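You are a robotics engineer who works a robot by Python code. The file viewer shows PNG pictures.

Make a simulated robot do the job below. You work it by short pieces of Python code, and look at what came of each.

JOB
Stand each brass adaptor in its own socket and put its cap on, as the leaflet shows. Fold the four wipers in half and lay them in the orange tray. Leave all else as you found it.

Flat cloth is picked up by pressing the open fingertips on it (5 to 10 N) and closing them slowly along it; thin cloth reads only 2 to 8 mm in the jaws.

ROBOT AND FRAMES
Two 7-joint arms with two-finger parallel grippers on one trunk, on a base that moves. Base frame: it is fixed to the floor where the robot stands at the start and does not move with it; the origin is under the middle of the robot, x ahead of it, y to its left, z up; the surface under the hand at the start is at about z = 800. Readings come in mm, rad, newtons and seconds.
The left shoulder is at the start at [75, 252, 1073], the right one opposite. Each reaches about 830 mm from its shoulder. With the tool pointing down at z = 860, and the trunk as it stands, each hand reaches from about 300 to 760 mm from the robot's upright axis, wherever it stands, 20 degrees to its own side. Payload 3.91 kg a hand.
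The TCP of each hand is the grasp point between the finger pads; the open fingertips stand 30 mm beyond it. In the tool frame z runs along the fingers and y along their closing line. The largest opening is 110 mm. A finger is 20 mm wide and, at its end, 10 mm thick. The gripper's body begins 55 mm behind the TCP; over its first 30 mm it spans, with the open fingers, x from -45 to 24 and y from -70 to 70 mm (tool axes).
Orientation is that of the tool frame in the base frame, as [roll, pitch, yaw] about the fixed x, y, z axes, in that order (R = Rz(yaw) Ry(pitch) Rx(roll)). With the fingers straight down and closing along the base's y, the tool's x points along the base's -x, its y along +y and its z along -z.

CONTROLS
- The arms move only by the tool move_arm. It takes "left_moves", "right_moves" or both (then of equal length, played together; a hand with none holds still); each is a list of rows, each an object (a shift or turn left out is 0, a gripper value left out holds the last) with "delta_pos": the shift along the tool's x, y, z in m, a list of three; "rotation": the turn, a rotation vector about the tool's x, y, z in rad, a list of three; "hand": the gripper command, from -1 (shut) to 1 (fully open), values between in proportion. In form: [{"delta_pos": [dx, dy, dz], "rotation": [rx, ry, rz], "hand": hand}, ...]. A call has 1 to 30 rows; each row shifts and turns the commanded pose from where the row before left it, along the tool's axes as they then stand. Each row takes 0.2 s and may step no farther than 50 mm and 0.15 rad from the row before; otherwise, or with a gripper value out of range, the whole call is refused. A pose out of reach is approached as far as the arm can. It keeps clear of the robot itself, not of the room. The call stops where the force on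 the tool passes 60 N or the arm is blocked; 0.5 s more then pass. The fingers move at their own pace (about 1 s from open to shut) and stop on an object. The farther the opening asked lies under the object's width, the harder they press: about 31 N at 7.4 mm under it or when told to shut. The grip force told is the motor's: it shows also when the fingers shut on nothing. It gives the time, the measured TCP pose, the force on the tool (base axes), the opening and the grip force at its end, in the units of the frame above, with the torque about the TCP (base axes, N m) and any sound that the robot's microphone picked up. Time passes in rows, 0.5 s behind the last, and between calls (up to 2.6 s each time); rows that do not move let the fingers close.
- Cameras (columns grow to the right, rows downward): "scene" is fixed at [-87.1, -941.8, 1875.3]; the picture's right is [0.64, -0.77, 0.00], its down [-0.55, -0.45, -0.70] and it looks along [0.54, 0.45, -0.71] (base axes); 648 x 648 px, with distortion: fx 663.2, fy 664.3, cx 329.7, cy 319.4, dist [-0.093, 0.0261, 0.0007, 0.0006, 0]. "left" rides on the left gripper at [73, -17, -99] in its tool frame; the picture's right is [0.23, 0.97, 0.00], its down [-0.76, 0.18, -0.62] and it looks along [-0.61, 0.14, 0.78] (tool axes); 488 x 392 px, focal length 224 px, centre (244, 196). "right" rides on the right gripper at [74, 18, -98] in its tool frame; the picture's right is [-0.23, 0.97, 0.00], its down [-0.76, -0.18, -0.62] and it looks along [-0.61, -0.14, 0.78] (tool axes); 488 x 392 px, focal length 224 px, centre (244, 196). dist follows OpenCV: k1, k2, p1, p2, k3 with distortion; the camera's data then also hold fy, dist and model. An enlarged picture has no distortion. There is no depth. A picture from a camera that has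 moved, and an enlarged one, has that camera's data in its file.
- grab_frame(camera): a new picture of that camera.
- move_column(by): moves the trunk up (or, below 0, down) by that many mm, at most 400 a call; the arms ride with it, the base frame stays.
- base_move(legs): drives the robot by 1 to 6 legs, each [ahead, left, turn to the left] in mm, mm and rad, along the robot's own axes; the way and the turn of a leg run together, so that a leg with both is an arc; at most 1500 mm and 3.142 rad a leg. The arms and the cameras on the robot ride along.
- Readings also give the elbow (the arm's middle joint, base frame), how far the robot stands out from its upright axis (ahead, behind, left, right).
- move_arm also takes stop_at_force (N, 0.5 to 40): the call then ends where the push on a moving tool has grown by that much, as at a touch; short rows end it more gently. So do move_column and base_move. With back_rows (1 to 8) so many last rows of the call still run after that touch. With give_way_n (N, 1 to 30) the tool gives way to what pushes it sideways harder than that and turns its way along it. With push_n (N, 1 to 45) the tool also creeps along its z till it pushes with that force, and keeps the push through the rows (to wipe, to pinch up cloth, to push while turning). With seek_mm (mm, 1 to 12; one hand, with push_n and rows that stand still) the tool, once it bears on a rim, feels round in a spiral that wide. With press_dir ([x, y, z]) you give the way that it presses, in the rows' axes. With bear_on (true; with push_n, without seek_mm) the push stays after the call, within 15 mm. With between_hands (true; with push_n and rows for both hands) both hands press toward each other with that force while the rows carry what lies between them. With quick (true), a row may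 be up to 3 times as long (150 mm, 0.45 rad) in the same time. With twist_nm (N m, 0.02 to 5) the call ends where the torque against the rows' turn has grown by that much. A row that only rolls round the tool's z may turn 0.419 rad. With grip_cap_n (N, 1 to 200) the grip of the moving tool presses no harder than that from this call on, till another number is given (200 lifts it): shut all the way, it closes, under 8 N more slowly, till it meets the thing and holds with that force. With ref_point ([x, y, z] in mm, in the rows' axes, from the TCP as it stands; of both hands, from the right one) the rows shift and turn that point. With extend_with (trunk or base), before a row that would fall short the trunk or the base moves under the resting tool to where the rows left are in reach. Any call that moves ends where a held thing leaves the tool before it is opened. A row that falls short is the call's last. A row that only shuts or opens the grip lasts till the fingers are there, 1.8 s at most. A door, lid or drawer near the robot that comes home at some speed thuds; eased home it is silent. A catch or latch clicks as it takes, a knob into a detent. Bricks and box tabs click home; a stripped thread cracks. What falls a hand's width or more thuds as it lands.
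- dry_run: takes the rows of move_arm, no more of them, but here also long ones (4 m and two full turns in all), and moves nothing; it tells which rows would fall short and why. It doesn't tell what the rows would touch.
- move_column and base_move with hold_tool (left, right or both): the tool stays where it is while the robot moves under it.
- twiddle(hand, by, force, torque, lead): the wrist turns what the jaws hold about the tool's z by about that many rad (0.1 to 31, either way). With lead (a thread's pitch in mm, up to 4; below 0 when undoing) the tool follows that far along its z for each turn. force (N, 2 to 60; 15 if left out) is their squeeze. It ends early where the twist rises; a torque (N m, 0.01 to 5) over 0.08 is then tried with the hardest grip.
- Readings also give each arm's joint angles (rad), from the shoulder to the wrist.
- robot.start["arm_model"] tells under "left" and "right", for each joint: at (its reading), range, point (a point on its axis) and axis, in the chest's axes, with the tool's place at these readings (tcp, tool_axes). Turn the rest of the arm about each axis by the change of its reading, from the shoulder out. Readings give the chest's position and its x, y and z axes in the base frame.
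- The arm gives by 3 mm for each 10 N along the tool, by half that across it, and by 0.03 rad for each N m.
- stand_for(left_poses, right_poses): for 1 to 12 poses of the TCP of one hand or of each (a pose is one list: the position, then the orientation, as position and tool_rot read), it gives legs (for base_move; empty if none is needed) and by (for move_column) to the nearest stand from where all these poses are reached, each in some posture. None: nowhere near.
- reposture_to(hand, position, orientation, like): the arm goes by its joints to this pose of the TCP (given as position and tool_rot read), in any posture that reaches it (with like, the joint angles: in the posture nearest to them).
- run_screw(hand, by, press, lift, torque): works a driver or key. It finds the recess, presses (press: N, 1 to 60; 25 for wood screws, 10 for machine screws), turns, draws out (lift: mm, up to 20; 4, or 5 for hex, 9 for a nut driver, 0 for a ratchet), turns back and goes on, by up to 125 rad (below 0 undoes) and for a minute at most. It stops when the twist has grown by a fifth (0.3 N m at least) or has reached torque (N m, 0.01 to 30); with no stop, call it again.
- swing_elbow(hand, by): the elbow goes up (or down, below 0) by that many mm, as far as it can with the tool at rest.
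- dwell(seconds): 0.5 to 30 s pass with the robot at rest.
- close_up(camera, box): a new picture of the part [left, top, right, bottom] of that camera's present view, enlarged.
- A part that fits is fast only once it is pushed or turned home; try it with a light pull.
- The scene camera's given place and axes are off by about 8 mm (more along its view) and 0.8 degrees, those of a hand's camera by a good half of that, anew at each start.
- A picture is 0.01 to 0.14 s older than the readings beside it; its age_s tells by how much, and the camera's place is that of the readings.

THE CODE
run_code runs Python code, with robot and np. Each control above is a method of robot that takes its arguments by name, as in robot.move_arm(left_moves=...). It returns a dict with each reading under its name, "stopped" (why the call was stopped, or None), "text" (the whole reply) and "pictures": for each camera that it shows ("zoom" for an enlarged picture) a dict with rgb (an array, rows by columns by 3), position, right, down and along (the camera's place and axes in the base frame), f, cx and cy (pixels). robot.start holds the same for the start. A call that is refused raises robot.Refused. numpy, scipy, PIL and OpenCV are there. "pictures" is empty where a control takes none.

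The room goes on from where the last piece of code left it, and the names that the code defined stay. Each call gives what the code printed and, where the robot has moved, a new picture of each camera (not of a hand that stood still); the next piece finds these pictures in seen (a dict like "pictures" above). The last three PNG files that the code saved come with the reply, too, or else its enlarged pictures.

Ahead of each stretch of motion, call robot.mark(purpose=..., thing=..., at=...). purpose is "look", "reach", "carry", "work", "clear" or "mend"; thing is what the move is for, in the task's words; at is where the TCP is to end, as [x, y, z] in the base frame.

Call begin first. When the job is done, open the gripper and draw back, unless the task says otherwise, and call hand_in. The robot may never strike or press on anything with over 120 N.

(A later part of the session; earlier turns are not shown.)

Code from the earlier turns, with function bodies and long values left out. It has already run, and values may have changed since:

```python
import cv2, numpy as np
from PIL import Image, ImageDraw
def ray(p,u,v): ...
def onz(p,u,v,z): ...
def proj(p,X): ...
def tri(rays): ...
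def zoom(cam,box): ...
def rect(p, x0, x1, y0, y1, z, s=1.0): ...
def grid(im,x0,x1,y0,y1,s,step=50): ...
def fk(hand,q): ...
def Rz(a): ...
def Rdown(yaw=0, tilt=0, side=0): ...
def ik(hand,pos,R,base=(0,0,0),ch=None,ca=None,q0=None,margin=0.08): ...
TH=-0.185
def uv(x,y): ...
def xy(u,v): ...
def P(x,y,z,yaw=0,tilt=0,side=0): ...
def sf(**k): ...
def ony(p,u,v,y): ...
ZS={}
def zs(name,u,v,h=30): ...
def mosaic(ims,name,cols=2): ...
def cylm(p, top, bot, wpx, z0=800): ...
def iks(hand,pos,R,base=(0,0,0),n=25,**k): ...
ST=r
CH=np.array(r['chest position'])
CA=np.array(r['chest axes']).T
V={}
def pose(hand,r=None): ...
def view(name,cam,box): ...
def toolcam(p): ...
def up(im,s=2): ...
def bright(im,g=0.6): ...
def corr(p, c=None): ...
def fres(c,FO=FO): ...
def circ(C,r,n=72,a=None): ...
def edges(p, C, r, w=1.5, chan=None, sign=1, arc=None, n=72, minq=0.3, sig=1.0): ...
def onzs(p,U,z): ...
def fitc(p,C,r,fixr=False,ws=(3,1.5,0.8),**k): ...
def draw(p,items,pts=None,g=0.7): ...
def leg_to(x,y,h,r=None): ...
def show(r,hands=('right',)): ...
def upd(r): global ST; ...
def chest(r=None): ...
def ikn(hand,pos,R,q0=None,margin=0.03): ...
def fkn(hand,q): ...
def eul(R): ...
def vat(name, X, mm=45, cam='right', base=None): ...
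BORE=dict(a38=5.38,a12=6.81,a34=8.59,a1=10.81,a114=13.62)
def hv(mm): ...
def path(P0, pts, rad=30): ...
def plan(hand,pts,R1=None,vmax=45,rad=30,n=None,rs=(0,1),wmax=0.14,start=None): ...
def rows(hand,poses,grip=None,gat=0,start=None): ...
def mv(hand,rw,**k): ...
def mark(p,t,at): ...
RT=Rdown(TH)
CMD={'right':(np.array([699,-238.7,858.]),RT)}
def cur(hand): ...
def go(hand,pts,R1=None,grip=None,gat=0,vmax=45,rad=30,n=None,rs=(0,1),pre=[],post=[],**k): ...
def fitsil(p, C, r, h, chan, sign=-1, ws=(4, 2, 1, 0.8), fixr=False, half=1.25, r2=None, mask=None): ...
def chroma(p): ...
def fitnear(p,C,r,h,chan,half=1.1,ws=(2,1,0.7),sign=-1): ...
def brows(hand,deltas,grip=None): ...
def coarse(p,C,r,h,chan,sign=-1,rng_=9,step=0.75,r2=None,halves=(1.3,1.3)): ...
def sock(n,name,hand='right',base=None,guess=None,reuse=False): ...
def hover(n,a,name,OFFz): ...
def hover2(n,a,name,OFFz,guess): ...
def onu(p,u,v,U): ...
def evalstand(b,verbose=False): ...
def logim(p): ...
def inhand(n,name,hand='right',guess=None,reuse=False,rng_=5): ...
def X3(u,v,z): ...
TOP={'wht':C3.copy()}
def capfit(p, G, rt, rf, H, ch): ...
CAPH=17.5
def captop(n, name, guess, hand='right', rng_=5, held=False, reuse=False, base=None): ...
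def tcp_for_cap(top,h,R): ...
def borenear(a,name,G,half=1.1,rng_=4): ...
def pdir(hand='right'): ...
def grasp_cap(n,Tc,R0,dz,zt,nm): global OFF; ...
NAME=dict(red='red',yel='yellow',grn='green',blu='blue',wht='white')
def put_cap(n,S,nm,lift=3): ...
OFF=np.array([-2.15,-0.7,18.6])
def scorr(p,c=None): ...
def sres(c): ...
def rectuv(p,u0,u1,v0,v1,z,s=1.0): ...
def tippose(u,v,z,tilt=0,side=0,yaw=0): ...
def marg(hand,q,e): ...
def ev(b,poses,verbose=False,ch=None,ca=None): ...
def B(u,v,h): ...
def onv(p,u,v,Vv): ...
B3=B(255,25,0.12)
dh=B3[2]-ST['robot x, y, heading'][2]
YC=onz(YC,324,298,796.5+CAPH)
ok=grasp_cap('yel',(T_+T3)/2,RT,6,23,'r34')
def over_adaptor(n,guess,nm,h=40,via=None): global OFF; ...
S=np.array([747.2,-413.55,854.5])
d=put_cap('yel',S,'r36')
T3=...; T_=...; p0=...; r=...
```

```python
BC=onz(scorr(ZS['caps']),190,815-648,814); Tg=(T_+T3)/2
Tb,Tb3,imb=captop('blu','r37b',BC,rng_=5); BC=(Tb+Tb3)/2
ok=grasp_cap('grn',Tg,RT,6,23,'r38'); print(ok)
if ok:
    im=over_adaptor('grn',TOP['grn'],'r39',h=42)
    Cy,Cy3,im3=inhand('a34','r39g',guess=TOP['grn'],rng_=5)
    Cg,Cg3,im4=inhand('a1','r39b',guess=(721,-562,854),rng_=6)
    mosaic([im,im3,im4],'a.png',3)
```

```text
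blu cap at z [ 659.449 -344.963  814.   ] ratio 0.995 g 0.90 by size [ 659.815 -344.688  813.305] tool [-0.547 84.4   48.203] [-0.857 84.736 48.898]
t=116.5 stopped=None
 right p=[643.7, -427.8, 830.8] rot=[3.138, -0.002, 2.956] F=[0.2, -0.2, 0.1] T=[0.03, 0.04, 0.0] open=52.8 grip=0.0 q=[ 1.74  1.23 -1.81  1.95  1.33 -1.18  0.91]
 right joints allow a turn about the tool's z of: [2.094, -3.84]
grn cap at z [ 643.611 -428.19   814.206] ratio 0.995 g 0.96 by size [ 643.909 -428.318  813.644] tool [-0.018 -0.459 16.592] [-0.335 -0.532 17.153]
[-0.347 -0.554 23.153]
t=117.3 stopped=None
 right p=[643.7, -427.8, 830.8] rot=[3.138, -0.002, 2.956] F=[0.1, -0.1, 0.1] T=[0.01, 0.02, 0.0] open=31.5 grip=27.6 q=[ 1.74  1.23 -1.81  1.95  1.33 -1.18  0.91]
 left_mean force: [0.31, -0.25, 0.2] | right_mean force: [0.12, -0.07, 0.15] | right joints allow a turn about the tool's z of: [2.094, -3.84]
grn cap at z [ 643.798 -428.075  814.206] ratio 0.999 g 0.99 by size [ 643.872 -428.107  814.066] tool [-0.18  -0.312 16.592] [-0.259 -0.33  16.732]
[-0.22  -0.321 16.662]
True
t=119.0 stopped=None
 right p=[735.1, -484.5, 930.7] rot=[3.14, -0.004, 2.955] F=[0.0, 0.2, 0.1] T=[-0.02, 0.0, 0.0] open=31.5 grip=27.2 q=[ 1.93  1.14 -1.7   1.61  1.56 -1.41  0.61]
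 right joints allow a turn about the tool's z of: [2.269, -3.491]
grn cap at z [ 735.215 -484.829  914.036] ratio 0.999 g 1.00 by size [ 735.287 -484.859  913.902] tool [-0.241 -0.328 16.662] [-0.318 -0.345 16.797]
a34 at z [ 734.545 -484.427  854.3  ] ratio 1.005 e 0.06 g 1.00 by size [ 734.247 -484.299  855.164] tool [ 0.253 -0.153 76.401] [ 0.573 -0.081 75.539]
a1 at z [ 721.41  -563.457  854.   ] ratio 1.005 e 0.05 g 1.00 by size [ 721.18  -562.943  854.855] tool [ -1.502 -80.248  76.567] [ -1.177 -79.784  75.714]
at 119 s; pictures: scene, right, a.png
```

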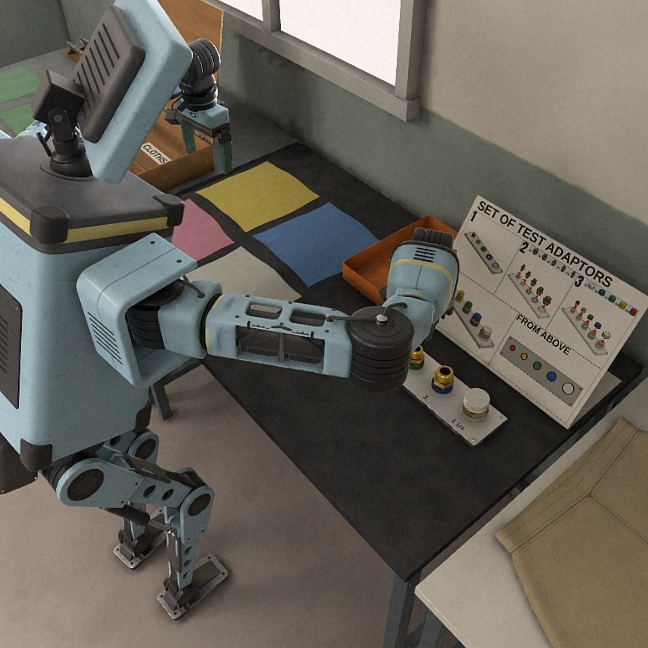

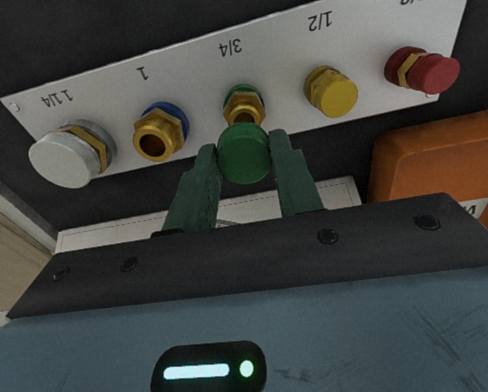

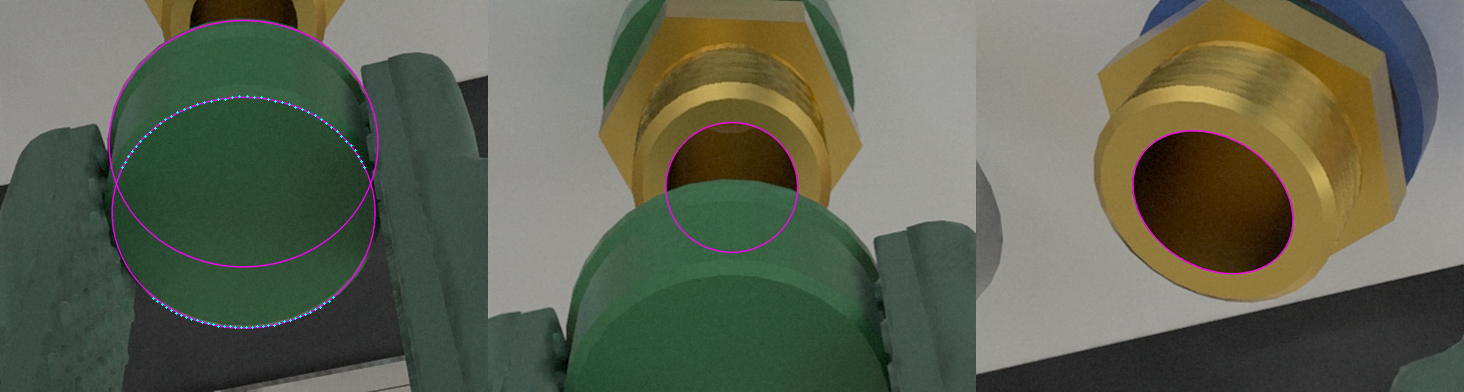

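```python
S=np.array([734.35,-484.35,854.8]); TOP['grn']=S; TOP['blu']=Cg3.copy()
d=put_cap('grn',S,'r40')
if d>13.8:
    mark('clear','green cap',ST['right_position'])
    r=mv('right',[{'hand':hv(52)}]); CMD['right']=None
    hov=BC+[0,0,40]; p0=cur('right')[0]
    mark('reach','blue cap',hov)
    r=go('right',[p0+[0,0,38],np.r_[hov[:2],p0[2]+36],hov],RT,grip=58,gat=3,vmax=36,rad=30)
    T_,T3,im=captop('blu','r41',BC,rng_=4)
    if np.linalg.norm(T3-BC)<3:
        ok=grasp_cap('blu',(T_+T3)/2,RT,6,23,'r42'); print(ok)
        if ok:
            im=over_adaptor('blu',TOP['blu'],'r43',h=48)
            Cy,Cy3,im3=inhand('a1','r43b',guess=TOP['blu'],rng_=4)
            S,im4=borenear('a1','r43c',TOP['blu'])
            mosaic([im,im3,im4],'a.png',3)
```

```text
t=120.1 stopped=None
 right p=[734.9, -484.6, 891.5] rot=[3.14, -0.004, 2.955] F=[0.2, -0.2, 0.0] T=[0.03, 0.04, 0.0] open=31.5 grip=27.5 q=[ 1.85  1.12 -1.72  1.58  1.52 -1.33  0.6 ]
 right joints allow a turn about the tool's z of: [2.269, -3.491]
resid [-0.665  0.579  0.464]
t=122.7 stopped=stopped in row 10 (right hand): the force on the tool changed by as much as was asked; the commanded pose now lies on the row's line, as far along as the tool got
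 right p=[734.3, -483.6, 873.5] rot=[3.14, -0.002, 2.956] F=[0.0, 0.1, 0.6] T=[0.01, 0.02, 0.0] open=31.5 grip=27.2 q=[ 1.81  1.11 -1.72  1.57  1.51 -1.3   0.6 ]
 right joints allow a turn about the tool's z of: [2.269, -3.491] | stopped in row 10 (right hand): the force on the tool changed by as much as was asked; the commanded pose now lies on the row's line, as far along as the tool got
depth 15.463512672583533
t=123.2 stopped=None
 right p=[734.2, -483.6, 873.4] rot=[3.14, -0.004, 2.956] F=[0.2, 0.0, 0.2] T=[0.0, 0.03, 0.0] open=51.7 grip=0.0 q=[ 1.81  1.11 -1.72  1.57  1.51 -1.3   0.6 ]
 left_mean force: [0.25, -0.08, -0.12] | right_mean force: [0.08, -0.02, 0.36] | right joints allow a turn about the tool's z of: [2.269, -3.491]
t=125.4 stopped=None
 right p=[659.4, -345.2, 852.6] rot=[-3.14, 0.002, 2.955] F=[0.3, -0.1, 0.5] T=[0.02, 0.04, 0.0] open=57.6 grip=0.1 q=[ 1.76  1.05 -1.76  2.02  1.31 -1.29  1.14]
 right joints allow a turn about the tool's z of: [1.92, -4.189]
blu cap at z [ 660.86  -345.071  813.652] ratio 1.003 g 0.94 by size [ 660.685 -344.998  814.035] tool [-1.333  0.46  38.95 ] [-1.148  0.499 38.567]
t=126.4 stopped=None
 right p=[661.0, -344.8, 830.7] rot=[3.141, 0.002, 2.955] F=[0.2, 0.0, 0.2] T=[0.0, 0.04, 0.0] open=57.6 grip=0.2 q=[ 1.72  1.03 -1.77  1.98  1.28 -1.25  1.14]
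 right joints allow a turn about the tool's z of: [1.92, -4.189]
blu cap at z [ 660.883 -345.12   813.844] ratio 0.997 g 0.91 by size [ 661.095 -345.213  813.445] tool [ 0.09  -0.346 16.856] [-0.136 -0.398 17.255]
[-0.124 -0.402 23.255]
t=127.2 stopped=None
 right p=[661.0, -344.7, 830.7] rot=[3.141, 0.002, 2.955] F=[0.2, 0.0, 0.2] T=[0.0, 0.03, 0.01] open=39.0 grip=29.2 q=[ 1.72  1.03 -1.77  1.98  1.28 -1.25  1.14]
 left_mean force: [-0.14, 0.11, 0.21] | right_mean force: [0.2, -0.09, 0.17] | right joints allow a turn about the tool's z of: [1.92, -4.189]
blu cap at z [ 660.966 -345.158  813.844] ratio 0.999 g 1.00 by size [ 661.056 -345.197  813.676] tool [-0.018 -0.466 16.856] [-0.113 -0.488 17.024]
[-0.066 -0.477 16.94 ]
True
t=129.4 stopped=None
 right p=[721.8, -562.7, 937.7] rot=[-3.142, -0.002, 2.955] F=[0.2, 0.0, 0.1] T=[0.0, 0.04, -0.01] open=39.0 grip=29.1 q=[ 1.92  1.23 -1.67  1.49  1.57 -1.44  0.39]
 right joints allow a turn about the tool's z of: [2.618, -3.316]
blu cap at z [ 721.835 -563.266  920.76 ] ratio 1.000 g 0.99 by size [ 721.84  -563.268  920.75 ] tool [-0.173 -0.556 16.94 ] [-0.178 -0.558 16.949]
a1 at z [ 720.307 -562.949  854.855] ratio 1.011 e 0.14 g 0.70 by size [ 719.692 -562.676  856.729] tool [ 1.256 -0.555 82.848] [ 1.914 -0.401 80.975]
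a1 bore [ 717.961 -559.23   854.855] e 0.13 g 0.85
at 129 s; pictures: scene, right, a.png
```

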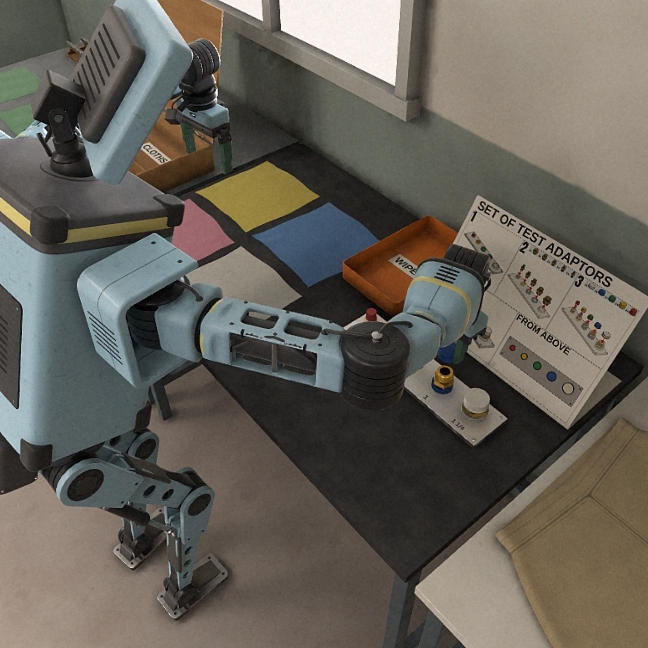

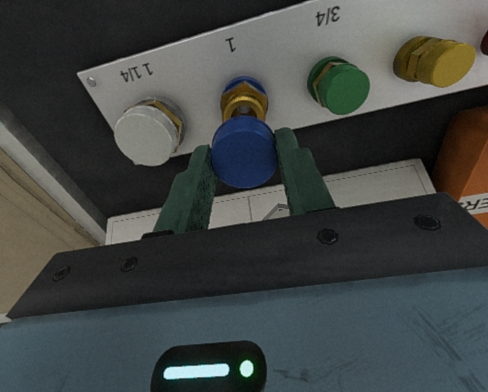

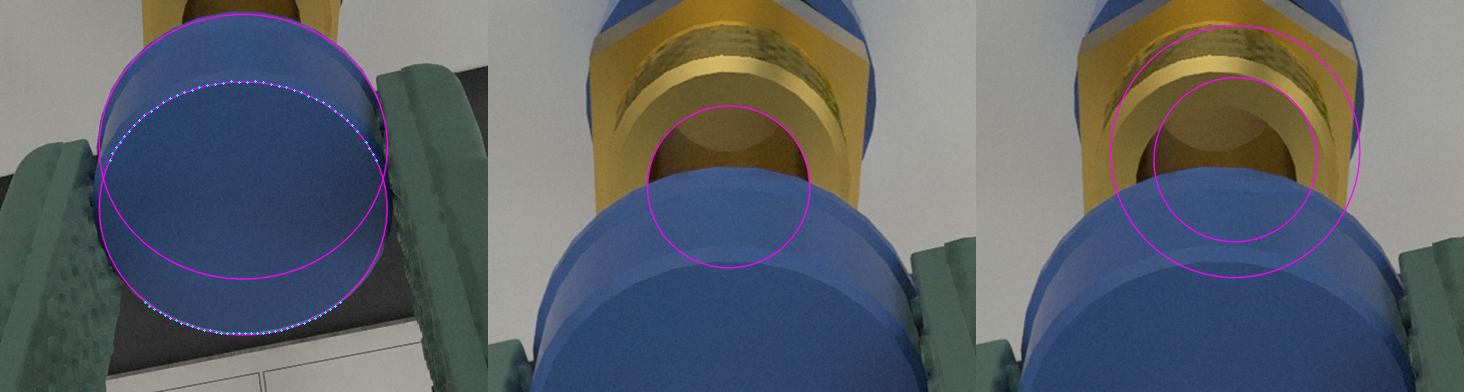

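```python
p=corr(V['r43b']); S,e,g=fitnear(p,(720.3,-562.95,855),BORE['a1'],0,(1/3,1/3,1/3),half=1.3,ws=(0.7,0.5),sign=1); print(S,e,g)
S2,e,g=fitnear(p,S,16.62-1.5,0,(1/3,1/3,1/3),half=0.8,ws=(0.7,0.5),sign=1); print(S2,e,g)
if np.linalg.norm(S[:2]-[720.3,-562.95])<0.8:
    TOP['blu']=S
    d=put_cap('blu',S,'r44')
    if d>13.8:
        mark('clear','blue cap',ST['right_position'])
        r=mv('right',[{'hand':hv(60)}]); CMD['right']=None
```

```text
[ 720.064 -562.88   855.   ] 0.034887779496500695 1.0
[ 720.264 -562.965  855.   ] 0.03485630277335535 1.0
t=130.7 stopped=None
 right p=[720.1, -561.5, 892.1] rot=[-3.142, -0.002, 2.955] F=[0.1, 0.1, 0.0] T=[-0.01, 0.02, 0.0] open=39.0 grip=28.5 q=[ 1.83  1.22 -1.68  1.46  1.55 -1.33  0.39]
 right joints allow a turn about the tool's z of: [2.618, -3.316]
resid [-0.071 -0.814  0.34 ]
t=133.4 stopped=stopped in row 10 (right hand): the force on the tool changed by as much as was asked; the commanded pose now lies on the row's line, as far along as the tool got
 right p=[720.0, -562.4, 873.4] rot=[-3.142, -0.002, 2.955] F=[0.0, 0.1, 0.8] T=[0.0, 0.04, 0.0] open=39.0 grip=29.1 q=[ 1.78  1.2  -1.68  1.44  1.54 -1.29  0.38]
 right joints allow a turn about the tool's z of: [2.618, -3.316] | stopped in row 10 (right hand): the force on the tool changed by as much as was asked; the commanded pose now lies on the row's line, as far along as the tool got
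depth 16.04027885879441
t=133.9 stopped=None
 right p=[720.0, -562.4, 873.4] rot=[-3.142, -0.002, 2.955] F=[0.2, 0.2, 0.2] T=[-0.01, 0.03, 0.0] open=59.9 grip=0.2 q=[ 1.78  1.2  -1.68  1.44  1.54 -1.29  0.38]
 left_mean force: [-0.06, 0.36, 0.16] | right_mean force: [0.12, 0.12, 0.46] | right joints allow a turn about the tool's z of: [2.618, -3.316]
at 134 s; pictures: scene, right
```

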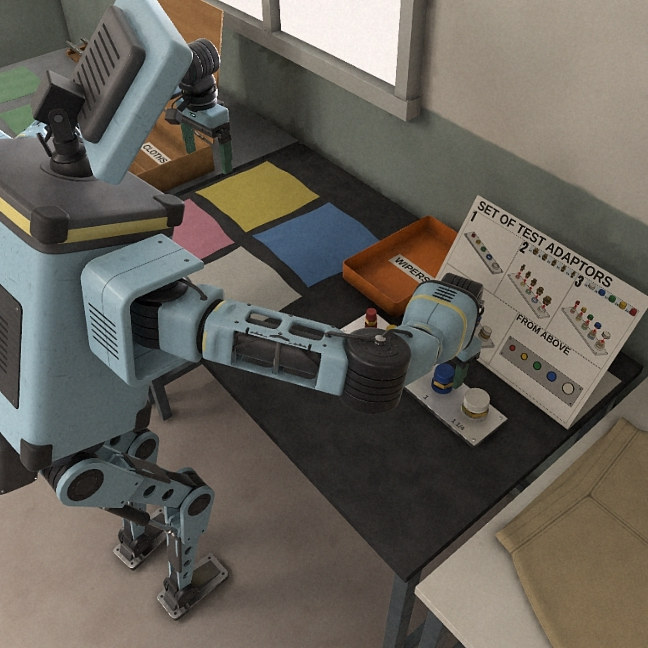

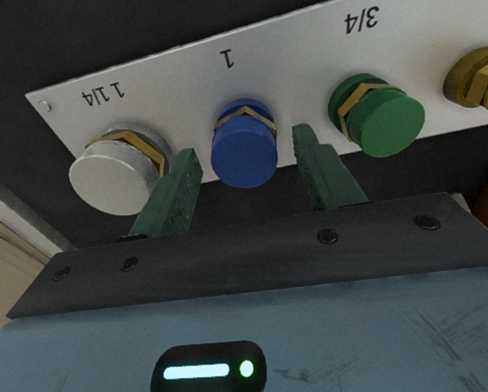

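```python
CMD['left']=None
def plan2(spec,vmax=45,wmax=0.14):
    # spec: hand -> dict(pts,R,rad,rs,grip,gat)
    N=max(len(plan(h,s['pts'],s.get('R'),vmax,s.get('rad',40),None,s.get('rs',(0,1)),wmax,start=cur(h))) for h,s in spec.items())
    out={};last={}
    for h,s in spec.items():
        st=cur(h); ps=plan(h,s['pts'],s.get('R'),vmax,s.get('rad',40),N,s.get('rs',(0,1)),start=st)
        out[h+'_moves']=rows(h,ps,s.get('grip'),s.get('gat',0),start=st); last[h]=ps[-1]
    return out,last
def mv2(out,last=None,**k):
    r=upd(robot.move_arm(**out,**k)); show(r,('right','left'))
    for h in ('right','left'): CMD[h]=last[h] if (last and h in last and r['stopped'] is None and 'push_n' not in k) else None
    return r
p0=cur('right')[0]
spec={'right':dict(pts=[p0+[0,0,45],X3(560,-90,905),X3(547,106,868)],R=RT,grip=50,gat=4),
      'left':dict(pts=[X3(727,106,1000),X3(727,106,868)],R=RT,grip=50)}
out,last=plan2(spec); print(len(out['right_moves'])); print(robot.dry_run(**out)['text'])
```

```text
17
every row is in reach
at 134 s; pictures: scene
```

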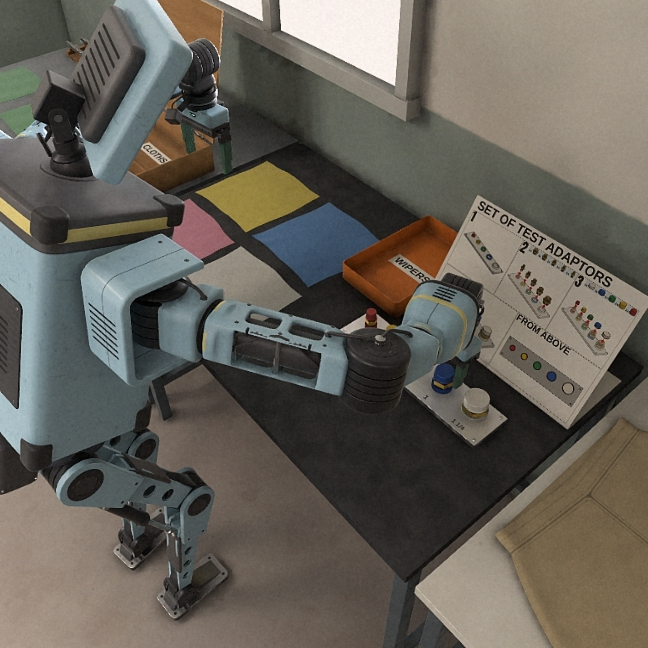

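```python
mark('reach','white wiper',X3(547,106,868))
r=mv2(out,last)
def handview(h,name):
    g=robot.grab_frame(camera=h)['pictures'][h]; V[name]=dict(g,cam=h,T=pose(h)); return corr(V[name])
def topviews(box,z=797.5,s=1.6,step=25,name='a.png'):
    ims=[]
    for h in ('right','left'):
        p=corr(view('tmp'+h,h,[0,0,488,392])); ims.append(np.array(grid(bright(rectuv(p,*box,z,s),0.8),*box,s,step)))
    mosaic(ims,name)
topviews((470,800,-70,290),step=50)
```

```text
t=137.7 stopped=None
 right p=[555.6, 3.3, 866.2] rot=[3.142, 0.004, 2.956] F=[0.2, -0.1, 0.2] T=[0.02, 0.03, 0.0] open=50.0 grip=0.1 q=[ 1.65  0.09 -1.7   1.96  1.22 -1.55  2.04]
 left p=[734.5, -29.7, 868.0] rot=[-3.138, 0.0, 2.955] F=[0.0, 0.1, 0.0] T=[0.0, -0.01, 0.0] open=49.8 grip=0.1 q=[ 1.77  0.26 -1.69  1.56  1.39 -1.4   1.19]
 left joints allow a turn about the tool's z of: [4.189, -2.094] | right joints allow a turn about the tool's z of: [1.222, -5.061]
at 138 s; pictures: scene, right, left, a.png
```

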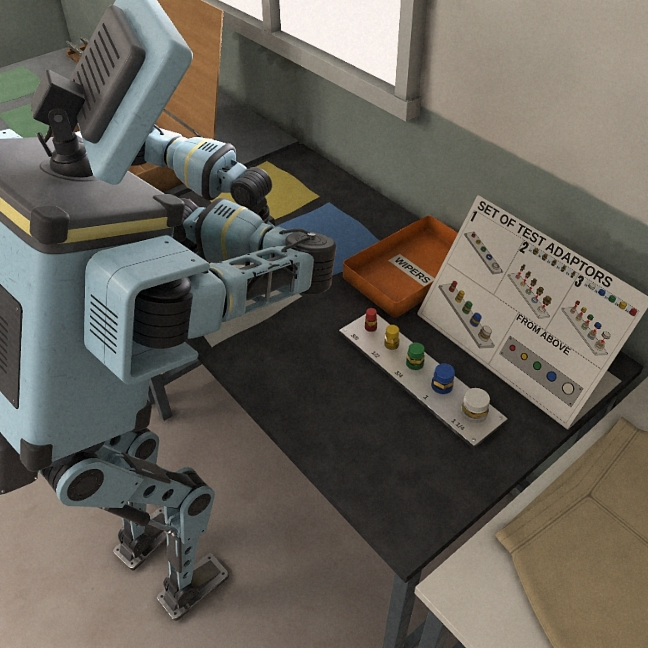

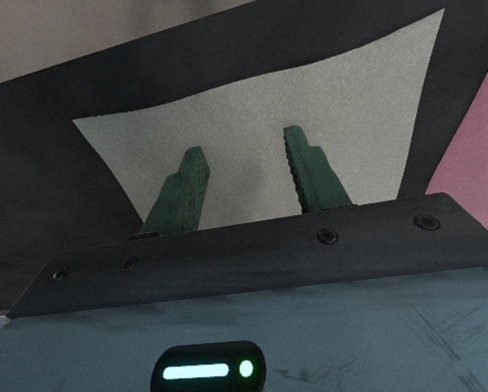

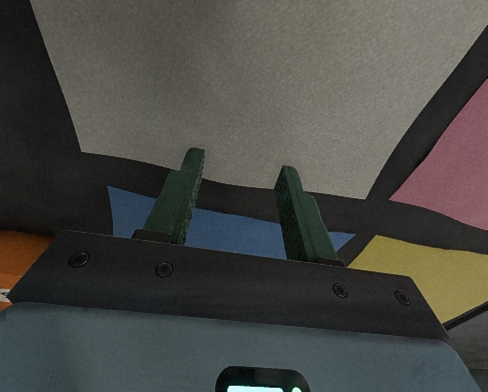

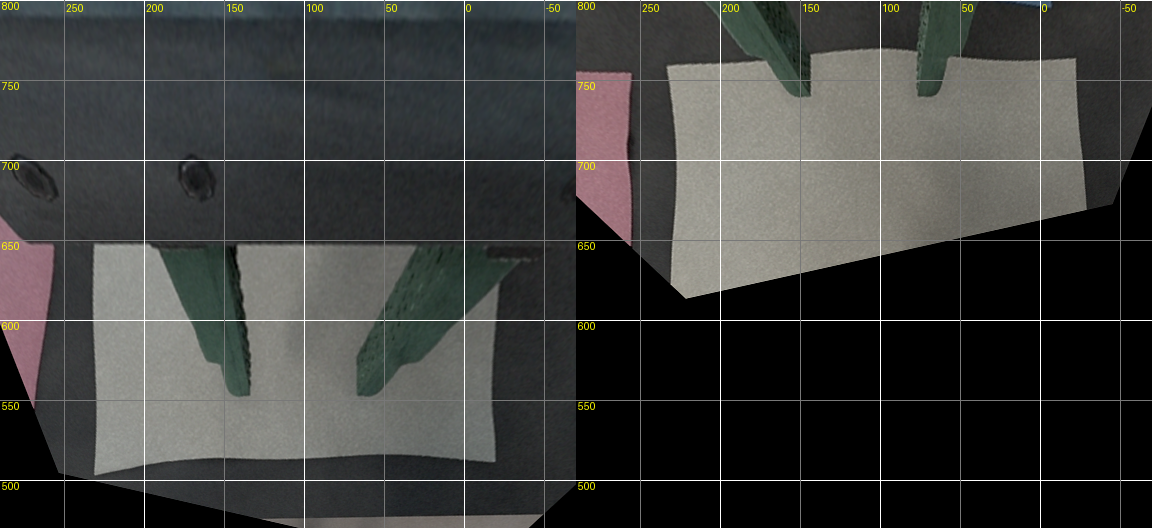

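```python
zb=zoom('scene',[340,290,510,450]); Image.fromarray(zb['rgb']).save('b.png')
CMD['right']=CMD['left']=None
out,last=plan2({'right':dict(pts=[X3(546,106.5,832)]),'left':dict(pts=[X3(727,104,834.5)])},vmax=16)
mark('reach','white wiper',X3(546,106.5,828))
r=mv2(out,last)
r=mv2({'right_moves':[{}]*5,'left_moves':[{}]*5},push_n=7)
```

```text
t=138.9 stopped=None
 right p=[555.8, 3.2, 832.0] rot=[3.142, 0.004, 2.956] F=[0.1, 0.1, 0.3] T=[-0.01, 0.03, 0.01] open=50.0 grip=0.0 q=[ 1.59  0.09 -1.75  1.92  1.15 -1.5   2.01]
 left p=[732.8, -31.5, 834.3] rot=[-3.136, 0.0, 2.957] F=[-0.5, 0.2, 0.8] T=[-0.01, -0.07, 0.0] open=49.8 grip=0.0 q=[ 1.72  0.24 -1.73  1.52  1.35 -1.34  1.18]
 left joints allow a turn about the tool's z of: [4.189, -2.269] | right joints allow a turn about the tool's z of: [1.396, -5.061]
t=140.0 stopped=None
 right p=[555.5, 3.2, 829.7] rot=[-3.136, 0.003, 2.959] F=[-0.6, -2.1, 8.3] T=[-0.19, 0.12, 0.0] open=50.2 grip=0.7 q=[ 1.59  0.09 -1.76  1.91  1.15 -1.5   2.  ]
 left p=[732.9, -31.5, 833.8] rot=[-3.136, 0.002, 2.957] F=[-0.8, 1.8, 7.3] T=[0.03, -0.08, -0.02] open=49.8 grip=0.0 q=[ 1.72  0.24 -1.73  1.51  1.35 -1.34  1.18]
 left_mean force: [-1.07, 1.35, 6.89] | right_mean force: [-0.18, -1.28, 5.46] | left joints allow a turn about the tool's z of: [4.189, -2.269] | right joints allow a turn about the tool's z of: [1.396, -5.061]
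at 140 s; pictures: scene, right, left, b.png
```

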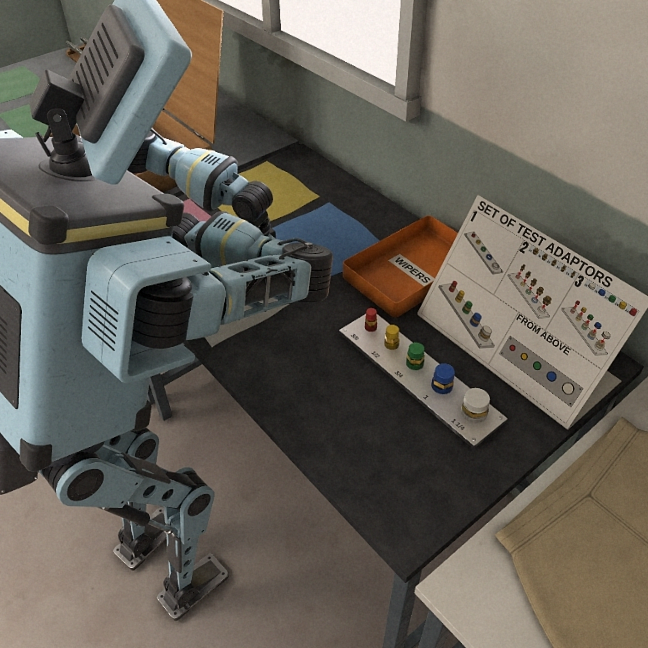

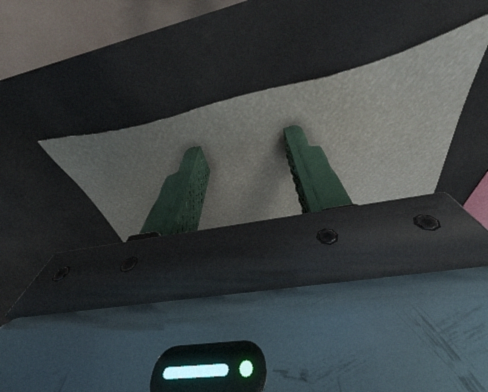

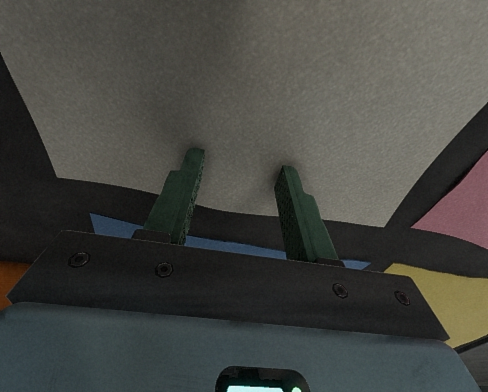

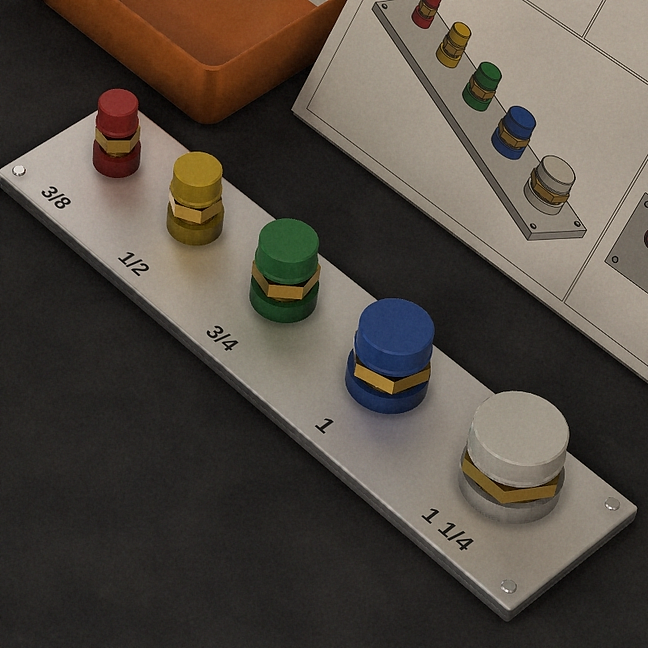

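```python
def closing(w0,rot=None):
    ws=list(np.arange(w0-4.5,5,-4.5))+[0,0,0]
    out=[{'hand':hv(w)} for w in ws]
    return [{'rotation':[float(rot or 0),0,0]}]+out
mark('work','white wiper',X3(546,106.5,829))
r=mv2({'right_moves':closing(50,0.008),'left_moves':closing(50,0)},push_n=7)
a=view('tmpa','right',[120,60,370,260]); b=view('tmpb','left',[120,60,370,260]); mosaic([bright(a['rgb']),bright(b['rgb'])],'a.png')
```

```text
t=149.6 stopped=None
 right p=[556.0, 4.0, 829.6] rot=[-3.138, 0.003, 2.963] F=[1.2, 1.2, 5.7] T=[0.02, 0.03, -0.02] open=2.5 grip=13.7 q=[ 1.58  0.09 -1.75  1.91  1.15 -1.5   2.  ]
 left p=[733.2, -31.5, 833.9] rot=[-3.138, 0.002, 2.958] F=[-0.9, 1.5, 8.7] T=[0.01, -0.02, -0.03] open=2.5 grip=14.6 q=[ 1.72  0.24 -1.72  1.51  1.35 -1.35  1.18]
 left_mean force: [-0.53, 0.49, 6.95] | right_mean force: [0.69, 0.7, 6.78] | left joints allow a turn about the tool's z of: [4.189, -1.92] | right joints allow a turn about the tool's z of: [1.396, -5.061]
at 150 s; pictures: scene, right, left, a.png
```

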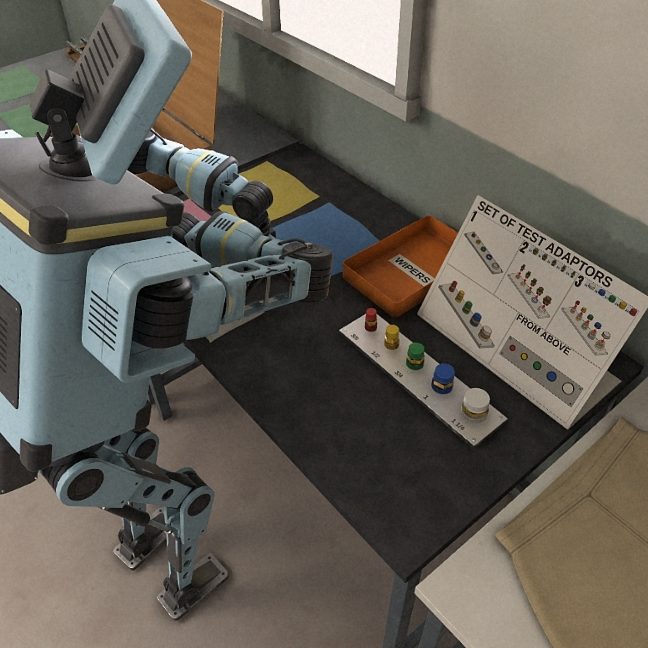

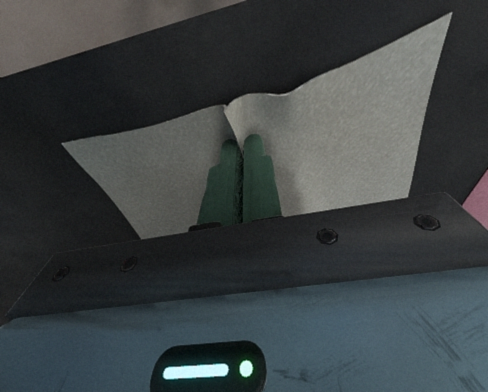

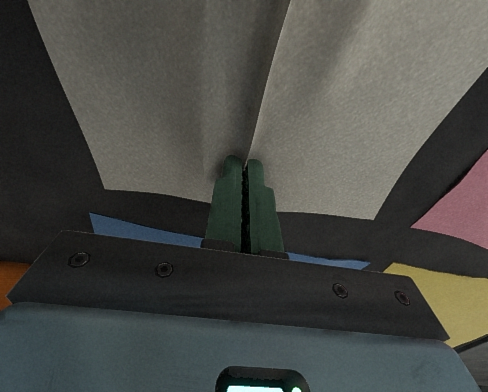

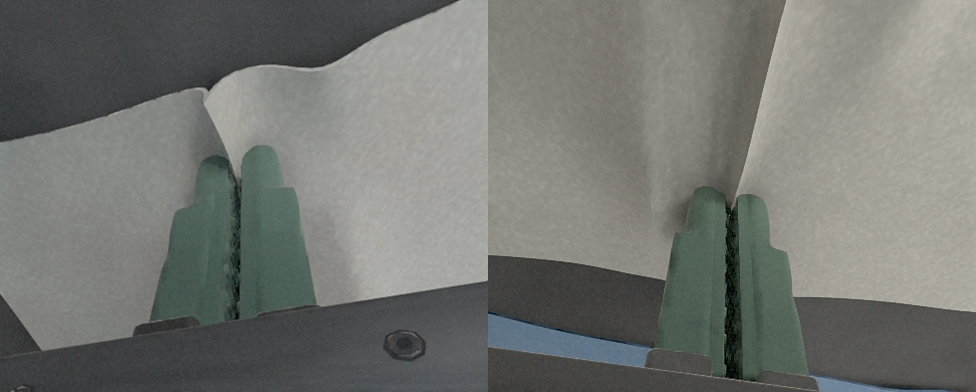

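```python
topviews((470,800,-70,290),step=50,name='b.png')
pr,pl=pose('right')[0],pose('left')[0]
out,last=plan2({'right':dict(pts=[pr+[0,0,165]]),'left':dict(pts=[pl+[0,0,165]])},vmax=22)
mark('work','white wiper',pr+[0,0,165])
r=mv2(out,last)
a=view('tmpa','right',[0,0,488,392]); b=view('tmpb','left',[0,0,488,392])
z=zoom('scene',[150,170,350,370]); Image.fromarray(z['rgb']).save('c.png')
```

```text
t=152.0 stopped=None
 right p=[556.5, 3.5, 991.0] rot=[-3.133, 0.002, 2.96] F=[0.4, 0.0, 0.1] T=[0.0, 0.01, -0.01] open=2.5 grip=13.7 q=[ 1.82  0.06 -1.45  2.03  1.49 -1.74  2.08]
 left p=[732.9, -32.2, 995.4] rot=[3.141, 0.0, 2.957] F=[-0.1, 0.3, 0.4] T=[-0.02, 0.03, 0.0] open=2.3 grip=14.4 q=[ 1.95  0.28 -1.54  1.64  1.56 -1.6   1.22]
 left joints allow a turn about the tool's z of: [4.189, -1.745] | right joints allow a turn about the tool's z of: [0.873, -5.061]
at 152 s; pictures: scene, right, left, b.png, c.png
```

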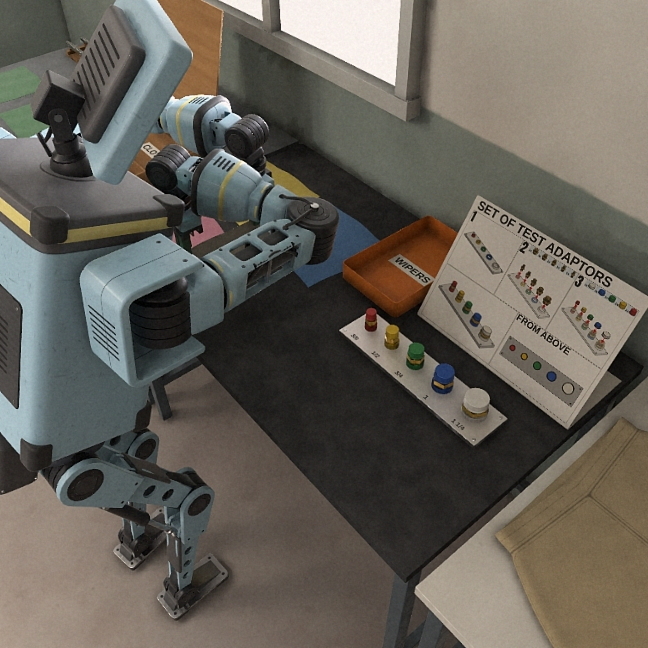

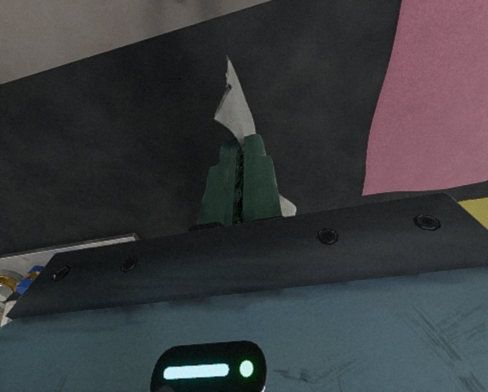

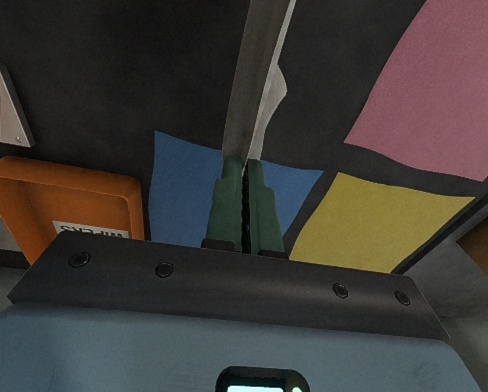

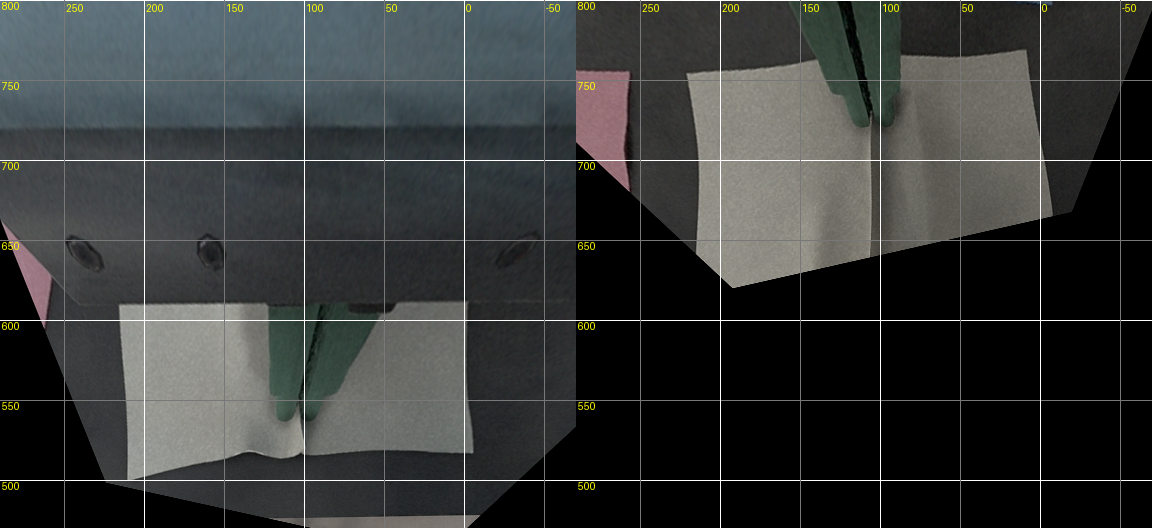

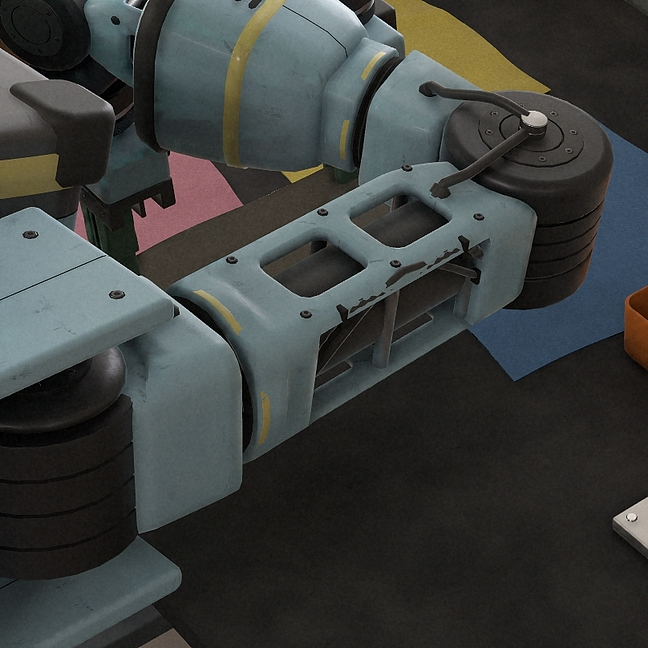

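```python
a=view('tmpa','right',[150,40,350,240]); b=view('tmpb','left',[140,0,380,200]); mosaic([up(bright(a['rgb']),1.3),up(bright(b['rgb']),1.3)],'a.png')
def PP(pr): return [float(x) for x in pr[0]]+eul(pr[1])
for tl,sd in ((0.25,-0.4),(0.3,-0.35)):
    tray={}
    for k,(v_,z_) in dict(a=(-185,955),b=(-85,808)).items():
        tray['R'+k]=('right',tippose(932,v_,z_,tl,sd)); tray['L'+k]=('left',tippose(1112,v_,z_,tl,sd))
    res=[]
    for u_ in (420,440):
      for v_ in (-90,-55,-20):
        for h in (-0.15,-0.25,-0.35):
            res.append((ev(B(u_,v_,h),tray),u_,v_,h))
    print(tl,sd,sorted(res,reverse=True)[:5])
    t=sf(right_poses=[PP(tray[k][1]) for k in('Ra','Rb')],left_poses=[PP(tray[k][1]) for k in('La','Lb')]); print(t)
print(ST['robot x, y, heading'],uv(*ST['robot x, y, heading'][:2]))
```

```text
0.25 -0.4 [((0.169, 'Rb'), 440, -20, -0.25), ((0.146, 'La'), 440, -55, -0.15), ((0.117, 'La'), 420, -20, -0.25), ((0.086, 'La'), 440, -20, -0.15), ((0.084, 'La'), 420, -55, -0.15)]
legs: None by: None
0.3 -0.35 [((0.18, 'La'), 440, -20, -0.25), ((0.159, 'La'), 440, -55, -0.15), ((0.131, 'Rb'), 440, -90, -0.15), ((0.13, 'La'), 420, -20, -0.25), ((0.112, 'Rb'), 440, -55, -0.25)]
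legs: None by: None
[254.1, -25.5, -0.051] [254.455  21.676]
at 153 s; pictures: scene, a.png
```

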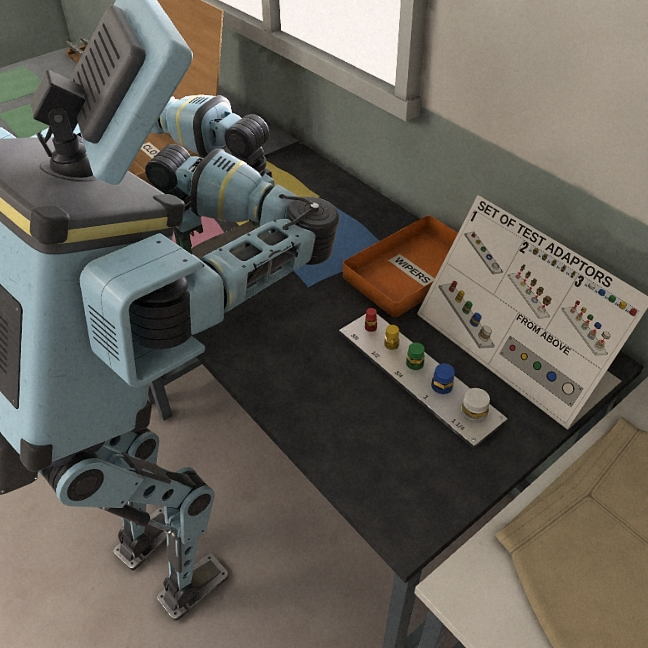

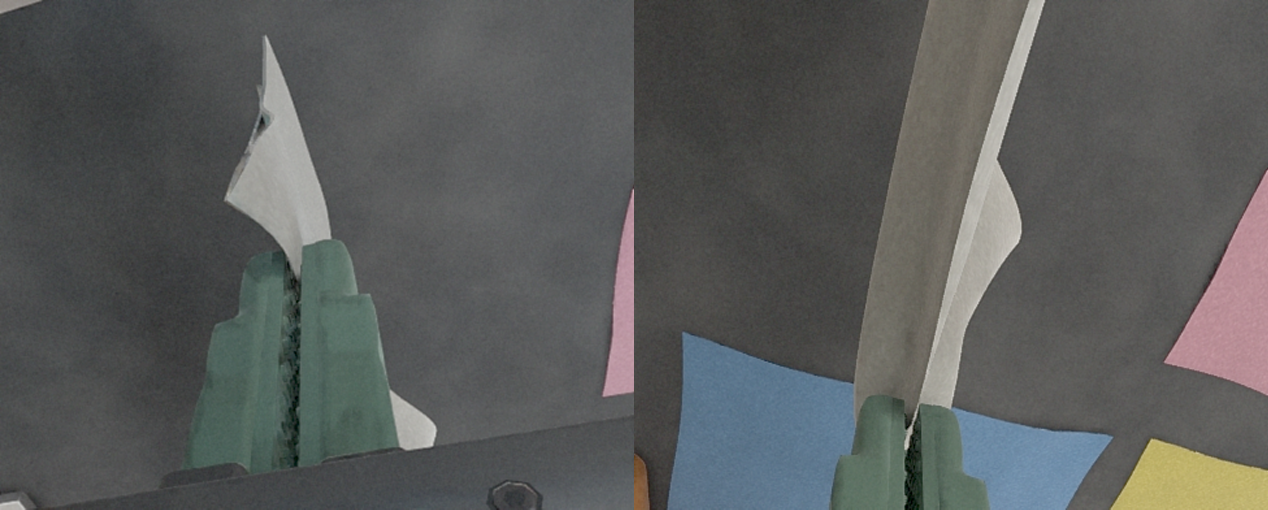

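```python
def stand(**k):
    r=robot.stand_for(**k)
    if r['legs'] is None: return None
    x,y,h=ST['robot x, y, heading']
    for a,l,t in r['legs']:
        d=Rz(h+t/2)[:2,:2]@np.array([a,l]); x+=d[0];y+=d[1];h+=t
    return uv(x,y).round(),round(h-TH,2),r['by']
for tl in (0.3,0.45):
  for sd in (-0.35,0):
    for (v_,z_) in ((-185,955),(-85,808)):
        print(tl,sd,v_,stand(right_poses=[PP(tippose(932,v_,z_,tl,sd))],left_poses=[PP(tippose(1112,v_,z_,tl,sd))]))
for v_ in (-150,-50,50,150,250):
    for u_ in (1100,1130):
        print(v_,u_,stand(right_poses=[PP(tippose(u_,v_-250,900,0.2,0))],left_poses=[PP(tippose(u_,v_+250,900,0.2,0))]) if v_>0 else stand(right_poses=[PP(tippose(u_,v_-250,1150,0.2,0))],left_poses=[PP(tippose(u_,v_+250,1150,0.2,0))]))
```

```text
0.3 -0.35 -185 None
0.3 -0.35 -85 (array([477.,  52.]), -0.13, 0.0)
0.3 0 -185 None
0.3 0 -85 (array([ 433., -181.]), -0.13, 0.0)
0.45 -0.35 -185 (array([477.,  52.]), -0.13, 0.0)
0.45 -0.35 -85 (array([467., 126.]), -0.39, 0.0)
0.45 0 -185 None
0.45 0 -85 (array([ 423., -107.]), -0.39, 0.0)
-150 1100 None
-150 1130 None
-50 1100 (array([477.,  52.]), 0.13, 0.0)
-50 1130 None
50 1100 (array([477.,  52.]), 0.13, 0.0)
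50 1130 (array([477.,  52.]), 0.13, 0.0)
150 1100 (array([477.,  52.]), 0.13, 0.0)
150 1130 (array([477.,  52.]), 0.13, 0.0)
250 1100 (array([467., 126.]), 0.13, 0.0)
250 1130 None
at 153 s; pictures: scene
```

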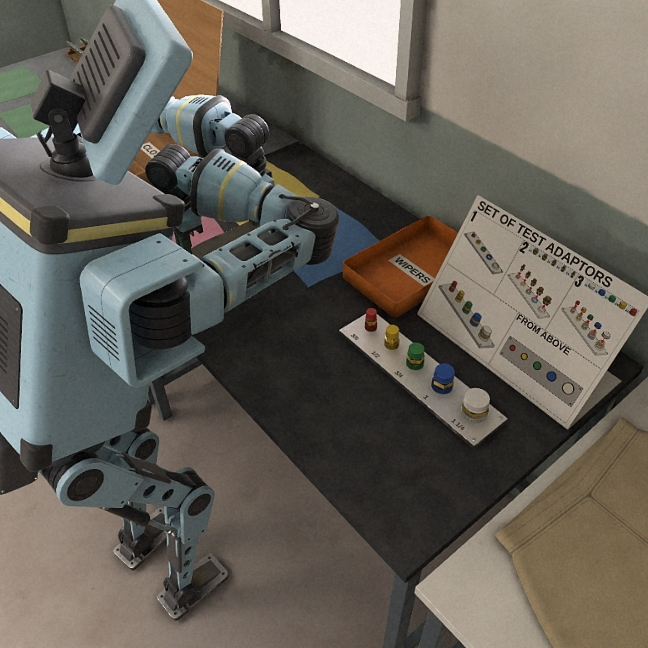

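```python
def segd(a,b,c,d):
    t=np.linspace(0,1,25)[:,None]; A=a+(b-a)*t; Bb=c+(d-c)*t
    return np.min(np.linalg.norm(A[:,None]-Bb[None],axis=2))
def armpts(hand,q,b):
    Bm=Rz(b[2]); c=Bm@CH+np.array([b[0],b[1],0]); A=Bm@CA; x,r_,pts=fk(hand,q)
    return A@pts[3]+c,A@pts[5]+c,A@x+c
def pair(b,PR,PL):
    qr,er,_=ik('right',*PR,base=b,ch=CH,ca=CA,q0=np.array([1.8,0.4,-1.65,1.5,1.3,-1.4,1.3]),margin=0.02); ql,el,_=ik('left',*PL,base=b,ch=CH,ca=CA,q0=np.array([1.85,0.3,-1.6,1.2,1.5,-1.3,0.9]),margin=0.02)
    Er,Wr,Tr=armpts('right',qr,b); El,Wl,Tl=armpts('left',ql,b)
    return round(min(marg('right',qr,er),marg('left',ql,el)),2),round(min(segd(El,Wl,Er,Wr),segd(El,Wl,Wr,Tr)))
bnow=tuple(ST['robot x, y, heading']); print('now',pair(bnow,pose('right'),pose('left')))
print('accepted',pair(B(477,52,-0.13),tippose(932,-185,955,0.45,-0.35),tippose(1112,-185,955,0.45,-0.35)),pair(B(433,-181,-0.13),tippose(932,-85,808,0.3,0),tippose(1112,-85,808,0.3,0)))
print('refused',pair(B(477,52,-0.13),tippose(932,-185,955,0.3,-0.35),tippose(1112,-185,955,0.3,-0.35)),pair(B(423,-107,-0.39),tippose(932,-185,955,0.3,-0.35),tippose(1112,-185,955,0.3,-0.35)),pair(B(413,-52,-0.39),tippose(932,-185,955,0.3,-0.35),tippose(1112,-185,955,0.3,-0.35)))
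for tr,tl in ((0.35,0.2),(0.2,0.2)):
  res=[]
  for v_ in (-100,-60,-20):
    for h in (-0.15,-0.3,-0.42):
        b=B(460,v_,h)
        a=pair(b,tippose(932,-192,970,tr,-0.45),tippose(1112,-192,970,tl,-0.45)); c=pair(b,tippose(932,-65,815,tr,-0.35),tippose(1112,-65,815,tl,-0.35))
        print(tr,tl,v_,h,a,c)
```

```text
now (np.float64(0.39), 160)
accepted (np.float64(0.12), 153) (np.float64(0.16), 133)
refused (np.float64(0.02), 136) (np.float64(0.13), 156) (np.float64(0.25), 154)
0.35 0.2 -100 -0.15 (np.float64(0.17), 165) (np.float64(0.11), 156)
0.35 0.2 -100 -0.3 (np.float64(0.22), 180) (np.float64(-0.11), 185)
0.35 0.2 -100 -0.42 (np.float64(0.14), 187) (np.float64(-0.39), 223)
0.35 0.2 -60 -0.15 (np.float64(0.18), 164) (np.float64(0.23), 160)
0.35 0.2 -60 -0.3 (np.float64(0.23), 181) (np.float64(0.06), 175)
0.35 0.2 -60 -0.42 (np.float64(0.25), 189) (np.float64(-0.13), 200)
0.35 0.2 -20 -0.15 (np.float64(0.12), 160) (np.float64(0.2), 162)
0.35 0.2 -20 -0.3 (np.float64(0.23), 180) (np.float64(0.19), 178)
0.35 0.2 -20 -0.42 (np.float64(0.29), 189) (np.float64(0.03), 186)
0.2 0.2 -100 -0.15 (np.float64(0.16), 142) (np.float64(0.08), 132)
0.2 0.2 -100 -0.3 (np.float64(0.19), 155) (np.float64(-0.2), 171)
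0.2 0.2 -100 -0.42 (np.float64(0.1), 162) (np.float64(-0.49), 211)
0.2 0.2 -60 -0.15 (np.float64(0.17), 142) (np.float64(0.21), 135)
0.2 0.2 -60 -0.3 (np.float64(0.21), 156) (np.float64(0.02), 148)
0.2 0.2 -60 -0.42 (np.float64(0.22), 163) (np.float64(-0.24), 186)
0.2 0.2 -20 -0.15 (np.float64(0.12), 138) (np.float64(0.2), 137)
0.2 0.2 -20 -0.3 (np.float64(0.22), 155) (np.float64(0.14), 151)
0.2 0.2 -20 -0.42 (np.float64(0.25), 164) (np.float64(0.0), 161)
at 153 s; pictures: none, as the robot has not moved
```

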